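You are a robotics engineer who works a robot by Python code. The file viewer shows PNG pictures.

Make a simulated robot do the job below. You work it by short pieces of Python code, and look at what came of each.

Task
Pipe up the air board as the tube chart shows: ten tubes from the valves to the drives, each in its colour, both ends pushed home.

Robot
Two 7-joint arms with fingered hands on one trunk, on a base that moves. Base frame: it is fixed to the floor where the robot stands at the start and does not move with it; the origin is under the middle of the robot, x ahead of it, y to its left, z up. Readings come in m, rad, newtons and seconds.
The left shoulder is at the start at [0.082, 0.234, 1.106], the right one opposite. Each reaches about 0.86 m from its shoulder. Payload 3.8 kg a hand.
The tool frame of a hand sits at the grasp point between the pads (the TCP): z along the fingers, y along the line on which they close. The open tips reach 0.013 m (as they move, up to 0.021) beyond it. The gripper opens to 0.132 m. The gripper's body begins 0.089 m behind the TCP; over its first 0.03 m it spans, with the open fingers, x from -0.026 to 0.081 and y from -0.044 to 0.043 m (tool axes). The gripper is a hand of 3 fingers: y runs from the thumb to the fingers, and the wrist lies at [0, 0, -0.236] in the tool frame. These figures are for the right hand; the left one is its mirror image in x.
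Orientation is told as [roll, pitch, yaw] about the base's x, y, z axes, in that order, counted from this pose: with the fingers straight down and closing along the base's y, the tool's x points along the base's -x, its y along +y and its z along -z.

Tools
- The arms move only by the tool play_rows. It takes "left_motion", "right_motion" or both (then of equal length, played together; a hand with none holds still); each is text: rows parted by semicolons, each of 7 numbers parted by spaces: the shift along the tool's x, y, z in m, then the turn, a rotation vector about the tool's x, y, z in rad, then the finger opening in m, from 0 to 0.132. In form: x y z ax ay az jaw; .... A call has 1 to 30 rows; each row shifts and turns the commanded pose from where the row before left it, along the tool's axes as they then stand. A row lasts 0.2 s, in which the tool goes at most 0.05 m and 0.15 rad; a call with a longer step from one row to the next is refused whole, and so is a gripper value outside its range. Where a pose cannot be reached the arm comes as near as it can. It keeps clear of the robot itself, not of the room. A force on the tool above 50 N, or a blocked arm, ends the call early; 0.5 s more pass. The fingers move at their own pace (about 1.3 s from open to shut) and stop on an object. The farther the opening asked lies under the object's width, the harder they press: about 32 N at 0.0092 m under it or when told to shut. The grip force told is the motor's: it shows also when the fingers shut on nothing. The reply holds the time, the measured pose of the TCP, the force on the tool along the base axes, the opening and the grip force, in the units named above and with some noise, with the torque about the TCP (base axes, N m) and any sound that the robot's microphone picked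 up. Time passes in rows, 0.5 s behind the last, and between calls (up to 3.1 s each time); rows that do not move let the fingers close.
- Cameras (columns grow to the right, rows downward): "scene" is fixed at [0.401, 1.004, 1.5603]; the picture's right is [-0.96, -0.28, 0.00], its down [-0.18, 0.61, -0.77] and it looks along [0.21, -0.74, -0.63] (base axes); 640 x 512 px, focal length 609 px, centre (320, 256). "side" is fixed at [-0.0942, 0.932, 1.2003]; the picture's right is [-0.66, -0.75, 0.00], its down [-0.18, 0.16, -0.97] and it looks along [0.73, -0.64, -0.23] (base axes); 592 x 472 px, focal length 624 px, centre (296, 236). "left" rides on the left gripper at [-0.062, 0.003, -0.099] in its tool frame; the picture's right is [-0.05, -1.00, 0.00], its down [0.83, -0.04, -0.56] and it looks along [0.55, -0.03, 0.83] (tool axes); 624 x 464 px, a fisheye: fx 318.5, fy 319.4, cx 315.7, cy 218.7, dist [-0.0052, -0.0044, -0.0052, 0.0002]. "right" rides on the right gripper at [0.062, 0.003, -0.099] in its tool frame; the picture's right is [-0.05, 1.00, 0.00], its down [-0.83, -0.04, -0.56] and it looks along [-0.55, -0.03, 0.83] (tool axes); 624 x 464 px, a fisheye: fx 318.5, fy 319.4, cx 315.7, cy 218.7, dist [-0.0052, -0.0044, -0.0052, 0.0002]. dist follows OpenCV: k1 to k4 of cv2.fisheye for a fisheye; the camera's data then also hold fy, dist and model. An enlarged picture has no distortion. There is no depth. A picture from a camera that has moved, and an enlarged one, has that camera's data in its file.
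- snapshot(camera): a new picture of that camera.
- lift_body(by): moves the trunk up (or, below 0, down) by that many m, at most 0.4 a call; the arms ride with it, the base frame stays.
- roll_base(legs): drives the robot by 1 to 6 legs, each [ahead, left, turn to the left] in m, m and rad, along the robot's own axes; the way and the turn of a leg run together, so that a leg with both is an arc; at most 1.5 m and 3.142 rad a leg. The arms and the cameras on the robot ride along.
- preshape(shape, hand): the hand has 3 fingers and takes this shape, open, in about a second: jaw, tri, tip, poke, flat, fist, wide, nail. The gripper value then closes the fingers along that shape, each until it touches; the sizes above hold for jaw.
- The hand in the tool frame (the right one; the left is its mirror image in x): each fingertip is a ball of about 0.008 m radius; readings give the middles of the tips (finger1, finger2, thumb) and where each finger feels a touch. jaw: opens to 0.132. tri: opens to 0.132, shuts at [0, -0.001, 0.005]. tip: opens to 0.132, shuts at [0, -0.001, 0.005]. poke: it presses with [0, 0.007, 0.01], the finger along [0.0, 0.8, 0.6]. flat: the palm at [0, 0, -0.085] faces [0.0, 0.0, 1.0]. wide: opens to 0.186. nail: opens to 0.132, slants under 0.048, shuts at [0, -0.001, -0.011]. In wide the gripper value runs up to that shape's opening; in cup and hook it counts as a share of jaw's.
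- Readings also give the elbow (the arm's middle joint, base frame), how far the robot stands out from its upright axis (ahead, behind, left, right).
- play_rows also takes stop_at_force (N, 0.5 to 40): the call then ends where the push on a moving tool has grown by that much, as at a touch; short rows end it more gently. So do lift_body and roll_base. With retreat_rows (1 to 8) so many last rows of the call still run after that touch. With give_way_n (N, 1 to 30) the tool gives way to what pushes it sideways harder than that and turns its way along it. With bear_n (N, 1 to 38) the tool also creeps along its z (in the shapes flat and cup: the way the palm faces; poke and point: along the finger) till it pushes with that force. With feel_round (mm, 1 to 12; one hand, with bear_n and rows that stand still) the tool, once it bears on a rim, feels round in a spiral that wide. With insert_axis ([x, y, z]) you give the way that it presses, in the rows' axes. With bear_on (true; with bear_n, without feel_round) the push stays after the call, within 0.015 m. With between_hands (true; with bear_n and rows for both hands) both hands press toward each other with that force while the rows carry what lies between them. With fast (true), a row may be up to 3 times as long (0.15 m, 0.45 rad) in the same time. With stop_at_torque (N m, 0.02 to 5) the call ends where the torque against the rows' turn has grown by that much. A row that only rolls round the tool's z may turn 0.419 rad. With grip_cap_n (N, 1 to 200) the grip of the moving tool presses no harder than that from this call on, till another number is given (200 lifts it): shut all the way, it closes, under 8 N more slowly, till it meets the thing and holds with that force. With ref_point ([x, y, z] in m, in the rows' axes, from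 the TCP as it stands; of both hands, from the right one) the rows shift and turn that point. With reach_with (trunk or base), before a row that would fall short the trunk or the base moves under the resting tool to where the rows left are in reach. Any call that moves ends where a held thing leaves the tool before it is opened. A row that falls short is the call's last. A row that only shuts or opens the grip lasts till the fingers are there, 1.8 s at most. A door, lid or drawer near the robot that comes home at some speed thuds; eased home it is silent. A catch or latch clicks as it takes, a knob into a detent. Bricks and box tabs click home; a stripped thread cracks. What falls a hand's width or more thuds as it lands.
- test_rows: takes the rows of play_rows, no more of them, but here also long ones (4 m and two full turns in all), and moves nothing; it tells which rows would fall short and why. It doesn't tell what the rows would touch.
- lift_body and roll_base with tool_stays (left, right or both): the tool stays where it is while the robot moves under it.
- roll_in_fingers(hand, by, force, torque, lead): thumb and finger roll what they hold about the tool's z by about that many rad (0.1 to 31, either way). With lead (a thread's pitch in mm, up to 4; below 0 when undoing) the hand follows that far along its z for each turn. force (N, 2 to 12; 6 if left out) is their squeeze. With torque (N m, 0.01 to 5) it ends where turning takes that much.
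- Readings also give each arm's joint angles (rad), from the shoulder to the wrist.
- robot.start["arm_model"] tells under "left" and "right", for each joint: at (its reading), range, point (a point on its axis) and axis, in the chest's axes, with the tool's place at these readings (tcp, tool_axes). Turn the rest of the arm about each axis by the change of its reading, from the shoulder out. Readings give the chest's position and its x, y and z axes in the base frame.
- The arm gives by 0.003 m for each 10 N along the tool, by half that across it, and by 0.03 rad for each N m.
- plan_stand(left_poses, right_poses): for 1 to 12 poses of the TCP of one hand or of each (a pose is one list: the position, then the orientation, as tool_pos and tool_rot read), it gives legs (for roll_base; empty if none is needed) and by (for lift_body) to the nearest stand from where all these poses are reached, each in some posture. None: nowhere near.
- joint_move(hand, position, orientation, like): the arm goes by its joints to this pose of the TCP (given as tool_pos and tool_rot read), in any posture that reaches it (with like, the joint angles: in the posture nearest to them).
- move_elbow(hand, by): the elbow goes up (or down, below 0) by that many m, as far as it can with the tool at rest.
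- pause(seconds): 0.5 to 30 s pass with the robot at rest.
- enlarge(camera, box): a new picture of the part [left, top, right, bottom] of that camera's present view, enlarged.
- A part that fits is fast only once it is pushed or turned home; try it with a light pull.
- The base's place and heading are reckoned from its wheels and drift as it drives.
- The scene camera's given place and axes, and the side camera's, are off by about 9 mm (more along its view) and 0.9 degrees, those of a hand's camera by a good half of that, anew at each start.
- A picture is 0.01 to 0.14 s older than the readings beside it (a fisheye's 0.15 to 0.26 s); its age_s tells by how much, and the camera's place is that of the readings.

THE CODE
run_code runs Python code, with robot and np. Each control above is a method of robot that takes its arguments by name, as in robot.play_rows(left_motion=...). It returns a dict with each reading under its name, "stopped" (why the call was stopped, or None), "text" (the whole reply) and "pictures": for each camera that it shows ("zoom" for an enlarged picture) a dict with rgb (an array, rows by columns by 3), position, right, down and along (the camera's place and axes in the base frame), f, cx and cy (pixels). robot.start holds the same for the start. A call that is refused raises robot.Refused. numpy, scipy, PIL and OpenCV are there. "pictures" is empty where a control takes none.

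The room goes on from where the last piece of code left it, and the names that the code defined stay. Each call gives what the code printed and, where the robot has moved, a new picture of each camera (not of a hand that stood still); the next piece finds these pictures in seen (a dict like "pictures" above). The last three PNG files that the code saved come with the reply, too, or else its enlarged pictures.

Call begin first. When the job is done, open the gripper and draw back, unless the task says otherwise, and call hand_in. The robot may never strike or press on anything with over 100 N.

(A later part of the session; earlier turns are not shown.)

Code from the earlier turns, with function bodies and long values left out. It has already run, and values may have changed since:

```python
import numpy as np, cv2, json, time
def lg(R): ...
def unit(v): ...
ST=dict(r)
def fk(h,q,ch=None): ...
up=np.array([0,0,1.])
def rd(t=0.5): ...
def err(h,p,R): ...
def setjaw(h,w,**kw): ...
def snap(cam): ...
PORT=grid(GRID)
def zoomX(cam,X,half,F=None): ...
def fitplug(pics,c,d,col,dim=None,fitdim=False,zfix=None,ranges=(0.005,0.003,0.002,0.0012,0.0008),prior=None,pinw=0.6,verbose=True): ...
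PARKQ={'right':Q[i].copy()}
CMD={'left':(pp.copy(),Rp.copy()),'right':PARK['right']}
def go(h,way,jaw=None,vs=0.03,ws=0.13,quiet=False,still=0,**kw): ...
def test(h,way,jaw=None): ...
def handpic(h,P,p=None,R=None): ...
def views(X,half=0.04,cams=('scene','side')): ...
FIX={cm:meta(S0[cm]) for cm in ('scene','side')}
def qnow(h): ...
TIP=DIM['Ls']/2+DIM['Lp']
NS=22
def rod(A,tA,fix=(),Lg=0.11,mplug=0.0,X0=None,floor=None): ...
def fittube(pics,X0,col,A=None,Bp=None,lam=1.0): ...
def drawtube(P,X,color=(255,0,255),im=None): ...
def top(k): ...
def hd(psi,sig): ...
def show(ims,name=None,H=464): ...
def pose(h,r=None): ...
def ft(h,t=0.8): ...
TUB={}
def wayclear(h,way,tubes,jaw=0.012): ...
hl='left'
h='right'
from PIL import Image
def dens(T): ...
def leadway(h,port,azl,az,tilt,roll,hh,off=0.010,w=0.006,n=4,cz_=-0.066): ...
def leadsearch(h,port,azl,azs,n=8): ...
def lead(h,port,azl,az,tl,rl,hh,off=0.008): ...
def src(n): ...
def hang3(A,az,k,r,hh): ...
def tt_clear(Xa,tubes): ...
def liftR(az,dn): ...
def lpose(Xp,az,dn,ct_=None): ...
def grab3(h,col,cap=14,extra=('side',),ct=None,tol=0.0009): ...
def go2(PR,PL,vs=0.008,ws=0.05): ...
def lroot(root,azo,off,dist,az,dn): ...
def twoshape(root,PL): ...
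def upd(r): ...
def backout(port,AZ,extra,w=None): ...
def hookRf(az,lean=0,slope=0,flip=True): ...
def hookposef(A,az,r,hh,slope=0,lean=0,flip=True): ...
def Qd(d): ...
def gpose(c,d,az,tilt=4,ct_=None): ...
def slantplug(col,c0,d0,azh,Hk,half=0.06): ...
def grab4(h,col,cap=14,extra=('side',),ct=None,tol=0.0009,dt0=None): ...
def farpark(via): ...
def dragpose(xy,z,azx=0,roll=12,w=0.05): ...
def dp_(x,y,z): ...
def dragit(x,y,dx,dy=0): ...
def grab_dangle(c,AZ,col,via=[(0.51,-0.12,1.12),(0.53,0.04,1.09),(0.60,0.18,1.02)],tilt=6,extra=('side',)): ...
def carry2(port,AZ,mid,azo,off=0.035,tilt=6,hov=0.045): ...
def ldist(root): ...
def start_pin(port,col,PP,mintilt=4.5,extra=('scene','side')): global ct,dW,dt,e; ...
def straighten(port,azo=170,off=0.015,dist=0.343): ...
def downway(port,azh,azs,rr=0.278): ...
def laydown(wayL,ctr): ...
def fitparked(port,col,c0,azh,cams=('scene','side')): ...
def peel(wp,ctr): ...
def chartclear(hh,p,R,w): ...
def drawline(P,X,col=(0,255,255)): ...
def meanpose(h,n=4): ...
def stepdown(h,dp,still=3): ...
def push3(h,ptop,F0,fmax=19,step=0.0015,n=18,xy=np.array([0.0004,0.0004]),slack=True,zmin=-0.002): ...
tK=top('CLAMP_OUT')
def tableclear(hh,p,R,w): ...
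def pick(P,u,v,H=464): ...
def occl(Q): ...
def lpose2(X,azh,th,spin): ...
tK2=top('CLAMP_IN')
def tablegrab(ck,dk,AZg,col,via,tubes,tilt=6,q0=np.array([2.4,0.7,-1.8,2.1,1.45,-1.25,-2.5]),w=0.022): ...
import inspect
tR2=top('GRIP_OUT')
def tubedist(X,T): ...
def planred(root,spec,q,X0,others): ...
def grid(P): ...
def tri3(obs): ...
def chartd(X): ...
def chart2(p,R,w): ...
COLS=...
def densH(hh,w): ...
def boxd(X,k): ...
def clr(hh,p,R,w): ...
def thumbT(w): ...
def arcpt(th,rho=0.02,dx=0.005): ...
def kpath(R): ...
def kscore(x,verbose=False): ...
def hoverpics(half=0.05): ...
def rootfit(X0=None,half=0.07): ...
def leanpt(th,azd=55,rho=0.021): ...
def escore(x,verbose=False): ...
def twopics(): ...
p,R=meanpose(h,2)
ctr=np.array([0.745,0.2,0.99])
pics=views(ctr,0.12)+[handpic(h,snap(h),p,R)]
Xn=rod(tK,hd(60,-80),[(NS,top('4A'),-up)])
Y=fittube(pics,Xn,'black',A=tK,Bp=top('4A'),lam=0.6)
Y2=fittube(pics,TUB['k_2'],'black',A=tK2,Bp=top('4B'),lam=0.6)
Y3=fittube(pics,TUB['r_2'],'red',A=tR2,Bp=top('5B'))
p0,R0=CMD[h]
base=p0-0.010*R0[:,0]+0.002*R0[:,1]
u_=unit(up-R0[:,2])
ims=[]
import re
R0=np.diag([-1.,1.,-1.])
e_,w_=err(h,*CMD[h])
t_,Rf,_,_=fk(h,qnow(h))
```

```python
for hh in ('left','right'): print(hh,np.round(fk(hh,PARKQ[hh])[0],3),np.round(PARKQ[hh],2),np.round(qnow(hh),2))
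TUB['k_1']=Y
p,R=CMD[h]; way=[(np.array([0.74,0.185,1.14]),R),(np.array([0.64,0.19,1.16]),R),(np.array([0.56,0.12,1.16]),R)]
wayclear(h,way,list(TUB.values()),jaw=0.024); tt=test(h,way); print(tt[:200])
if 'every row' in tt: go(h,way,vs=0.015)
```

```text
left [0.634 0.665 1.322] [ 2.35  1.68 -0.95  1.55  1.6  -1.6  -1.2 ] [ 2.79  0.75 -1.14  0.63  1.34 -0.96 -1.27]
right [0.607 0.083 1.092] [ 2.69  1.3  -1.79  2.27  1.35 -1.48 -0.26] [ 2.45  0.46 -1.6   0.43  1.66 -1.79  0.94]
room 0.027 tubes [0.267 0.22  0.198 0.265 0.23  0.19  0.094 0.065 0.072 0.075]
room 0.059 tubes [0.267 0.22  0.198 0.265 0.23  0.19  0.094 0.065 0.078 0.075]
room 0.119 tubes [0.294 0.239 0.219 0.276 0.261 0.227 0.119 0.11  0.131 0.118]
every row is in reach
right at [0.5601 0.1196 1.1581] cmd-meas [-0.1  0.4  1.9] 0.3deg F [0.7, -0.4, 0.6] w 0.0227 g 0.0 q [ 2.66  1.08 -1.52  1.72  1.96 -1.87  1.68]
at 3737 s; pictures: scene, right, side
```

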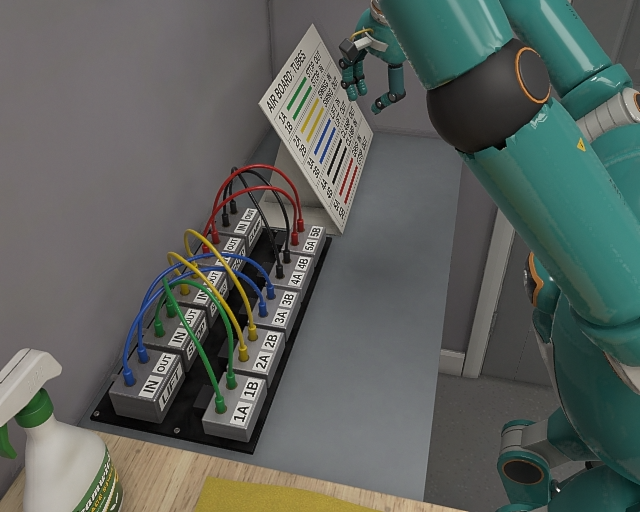

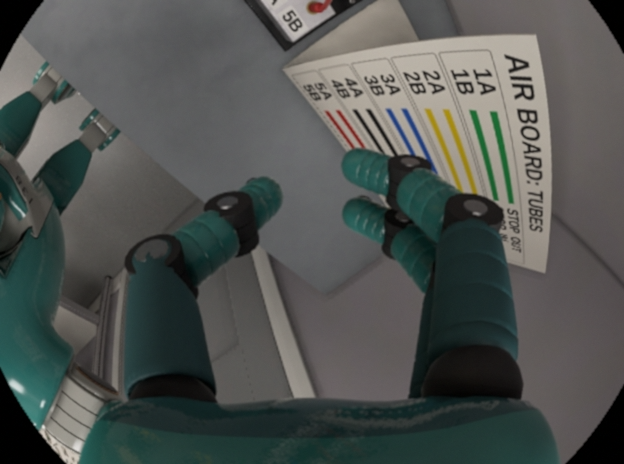

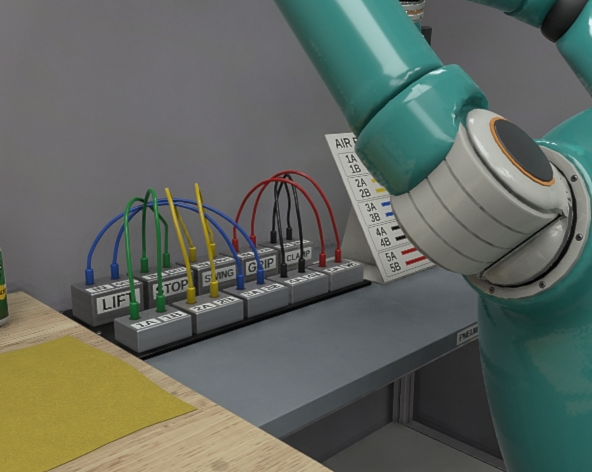

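```python
pl,Rl=CMD[hl]; wayL=[(pl+[-0.10,0.02,0.0],Rl)]; tt=test(hl,wayL); print(tt[:120])
if 'every row' in tt: go(hl,wayL,vs=0.02)
setjaw(hl,0.08,grip_cap_n=200); setjaw(h,0.08,grip_cap_n=200); rd(3.0); print(ST['left_grip_width'],ST['right_grip_width'],ft(h)[0],ft(hl)[0])
for k in PORT:
    col=COLS[k[0]] if k[0].isdigit() else COLS[k.split('_')[0]]
    c0=PORT[k]+up*(TIP-0.0148); pics=views(c0,0.022)
    c,d,_,inl=fitplug(pics,c0,-up,col,ranges=(0.002,0.001,0.0008),prior=lambda c,d:np.r_[((c+(TIP-0.003)*d-PORT[k])*2000)[:2],d[:2]*5],verbose=False)
    print(k,'%.1f'%((PORT[k][2]-(c+TIP*d)[2])*1e3),end=' | ')
show([P['rgb'] for P in views(np.array([0.72,0.44,0.97]),0.15)],H=750)
tiles=[]
for k in ('CLAMP_OUT','CLAMP_IN','4A','4B','SWING_OUT','GRIP_OUT'):
    P=zoomX('side',PORT[k]+[0,0,0.010],0.011,FIX['side']); im=cv2.resize(P['rgb'],(592,472)); cv2.putText(im,k,(5,22),0,0.7,(255,0,255),2); tiles.append(im)
Image.fromarray(np.vstack([np.hstack(tiles[:3]),np.hstack(tiles[3:])])).save('seat2.png')
show([robot.start['pictures']['scene']['rgb'],snap('scene')['rgb'],zoomX('scene',np.array([0.69,-0.11,0.98]),0.17,FIX['scene'])['rgb']],H=512)
```

```text
every row is in reach
left at [0.6585 0.3643 1.5976] cmd-meas [-1.   1.5  0.9] 0.2deg F [0.0, 0.1, -0.2] w 0.0231 g 0.1 q [ 2.76  0.98 -0.96  1.16  1.18 -1.22 -1.  ]
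0.0792 0.0792 [-0.1   0.1  -0.43] [0.06 0.31 0.02]
1A 14.9 | 1B 14.9 | 2A 15.7 | 2B 15.6 | 3A 14.6 | 3B 14.6 | 4A 14.8 | 4B 14.8 | 5A 15.1 | 5B 14.7 | LIFT_IN 14.6 | LIFT_OUT 14.6 | STOP_IN 14.7 | STOP_OUT 14.7 | SWING_IN 15.6 | SWING_OUT 15.2 | GRIP_IN 14.8 | GRIP_OUT 14.7 | CLAMP_IN 14.9 | CLAMP_OUT 14.8 |
at 3746 s; pictures: scene, right, left, side, v0390.png, seat2.png, v0391.png
```

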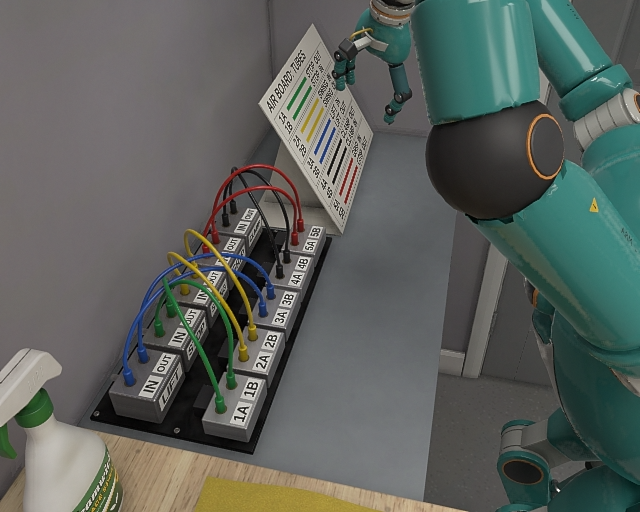

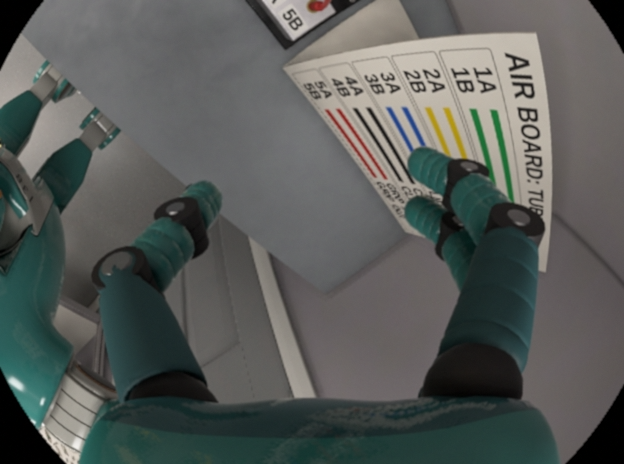

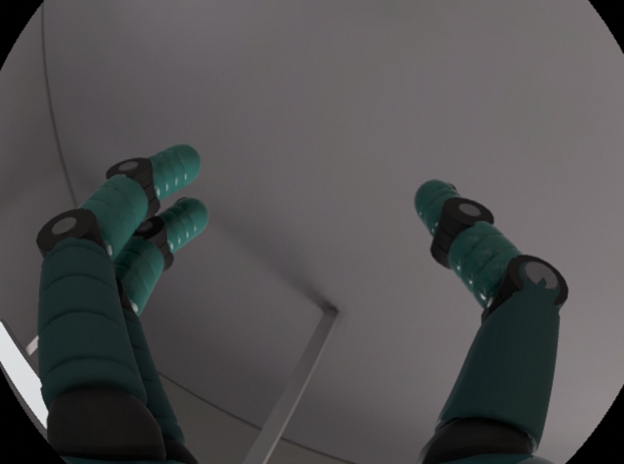

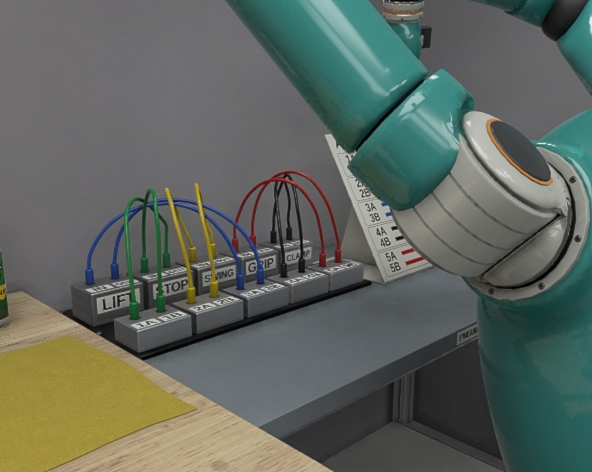

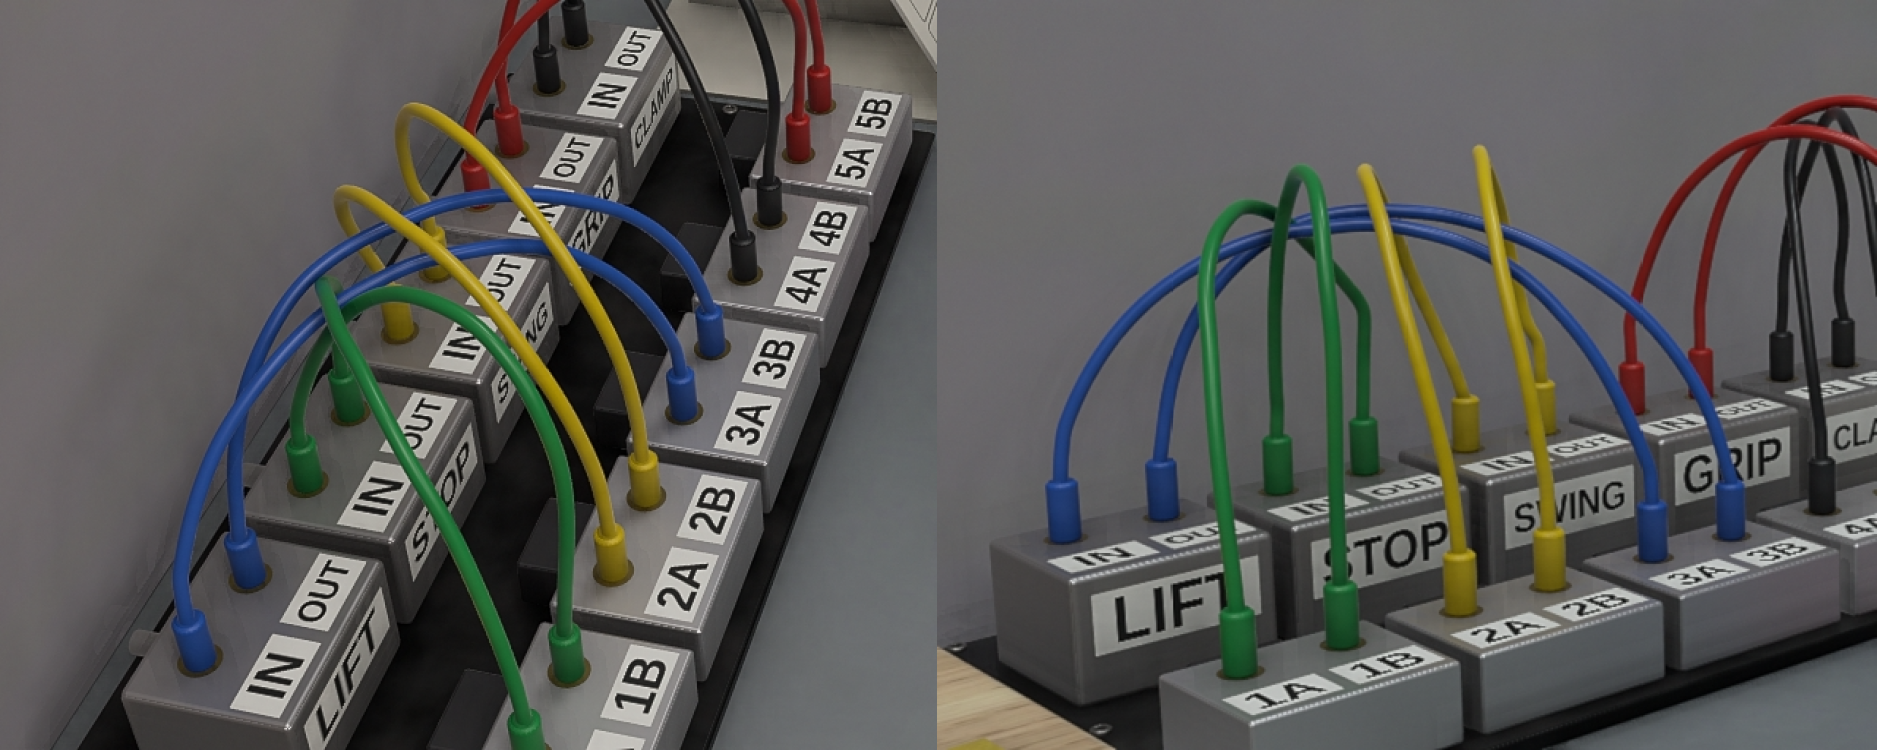

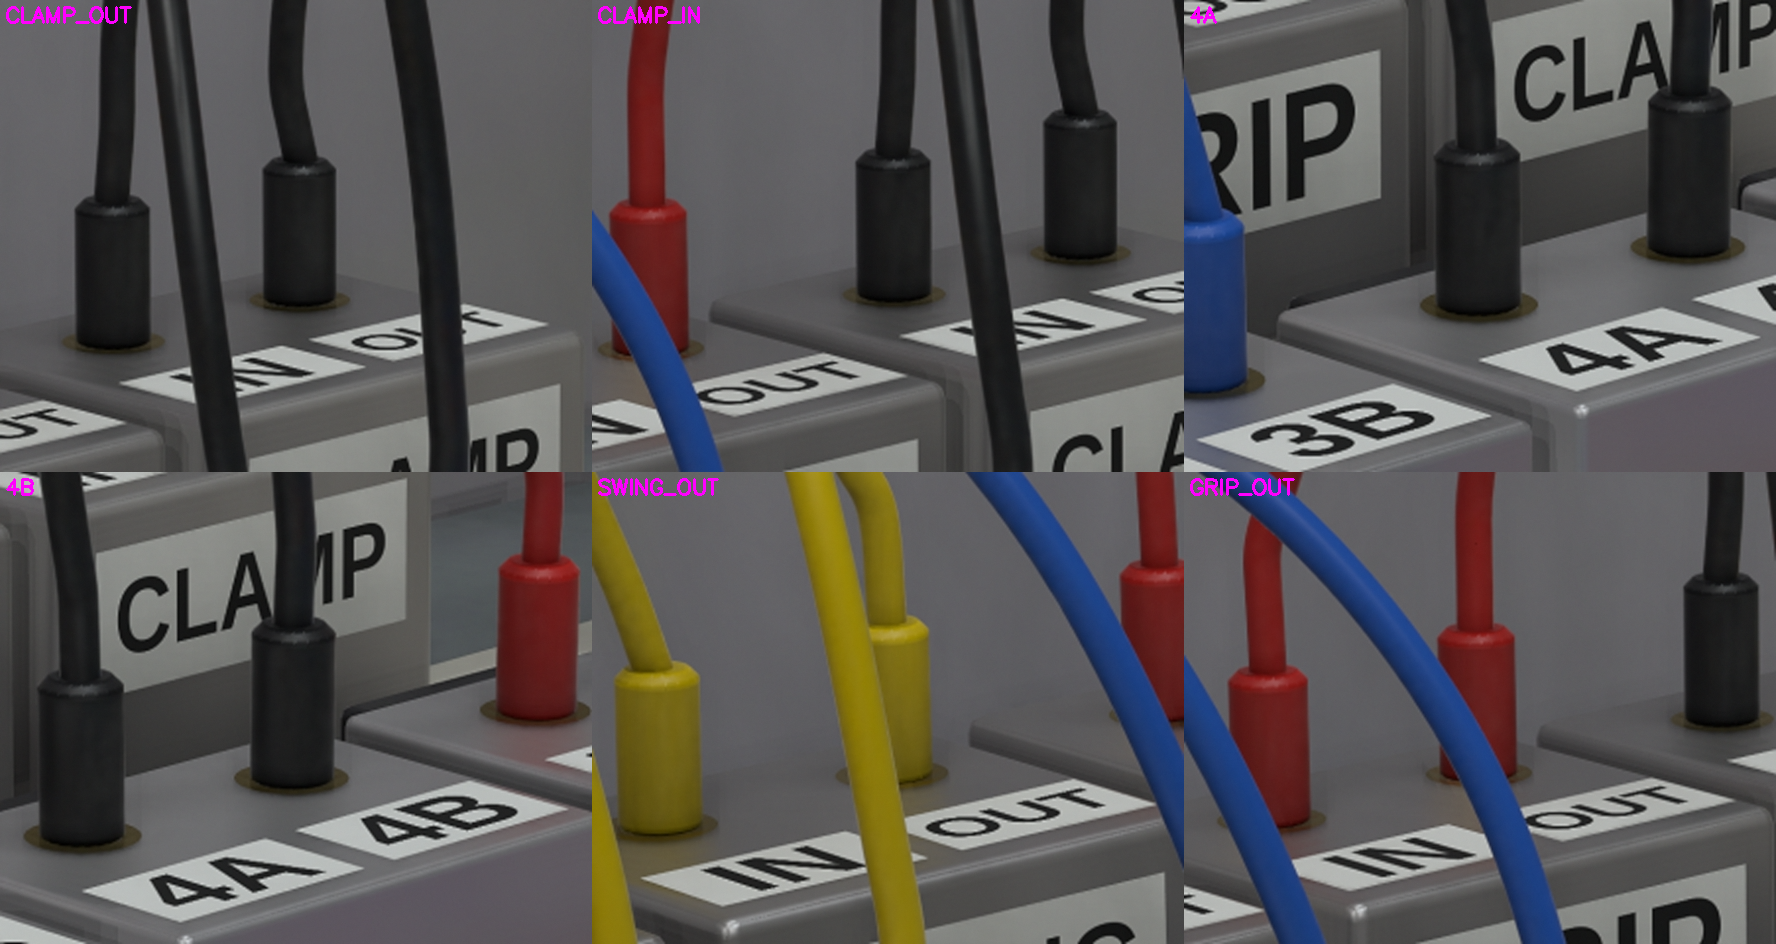

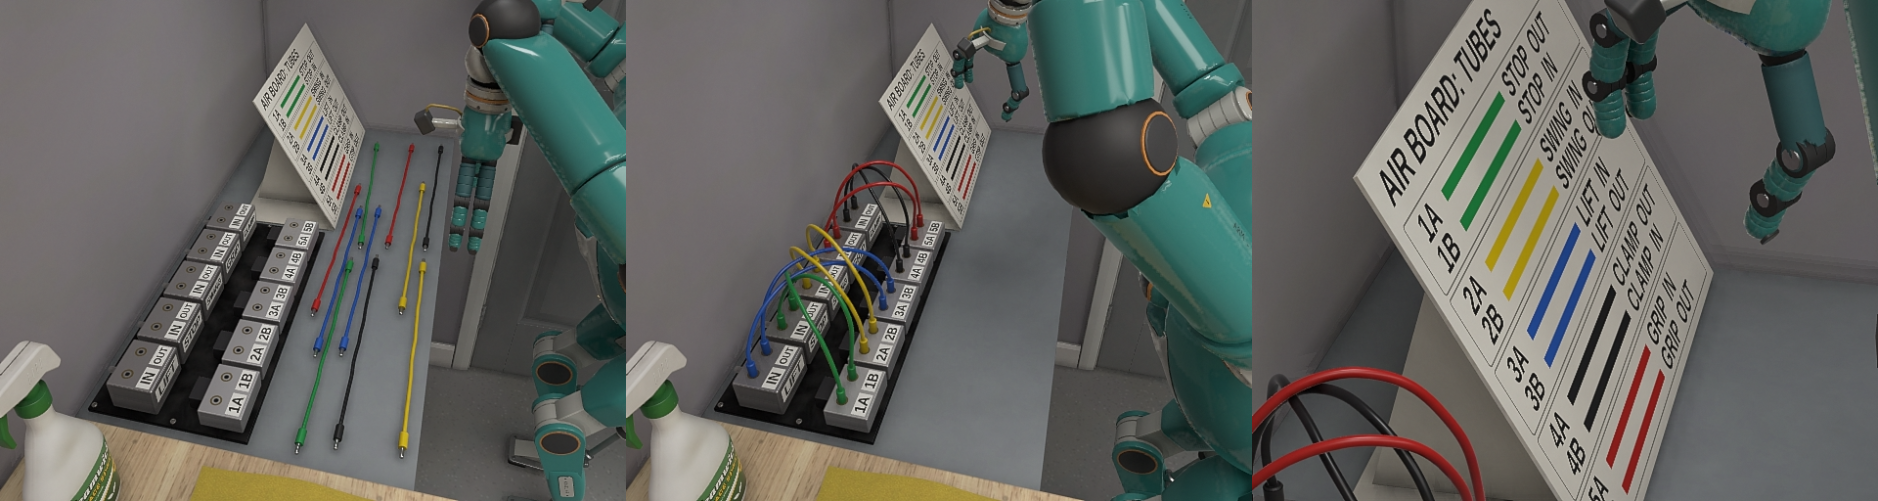

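Request:
hand_in()

```text
Handed in.
```

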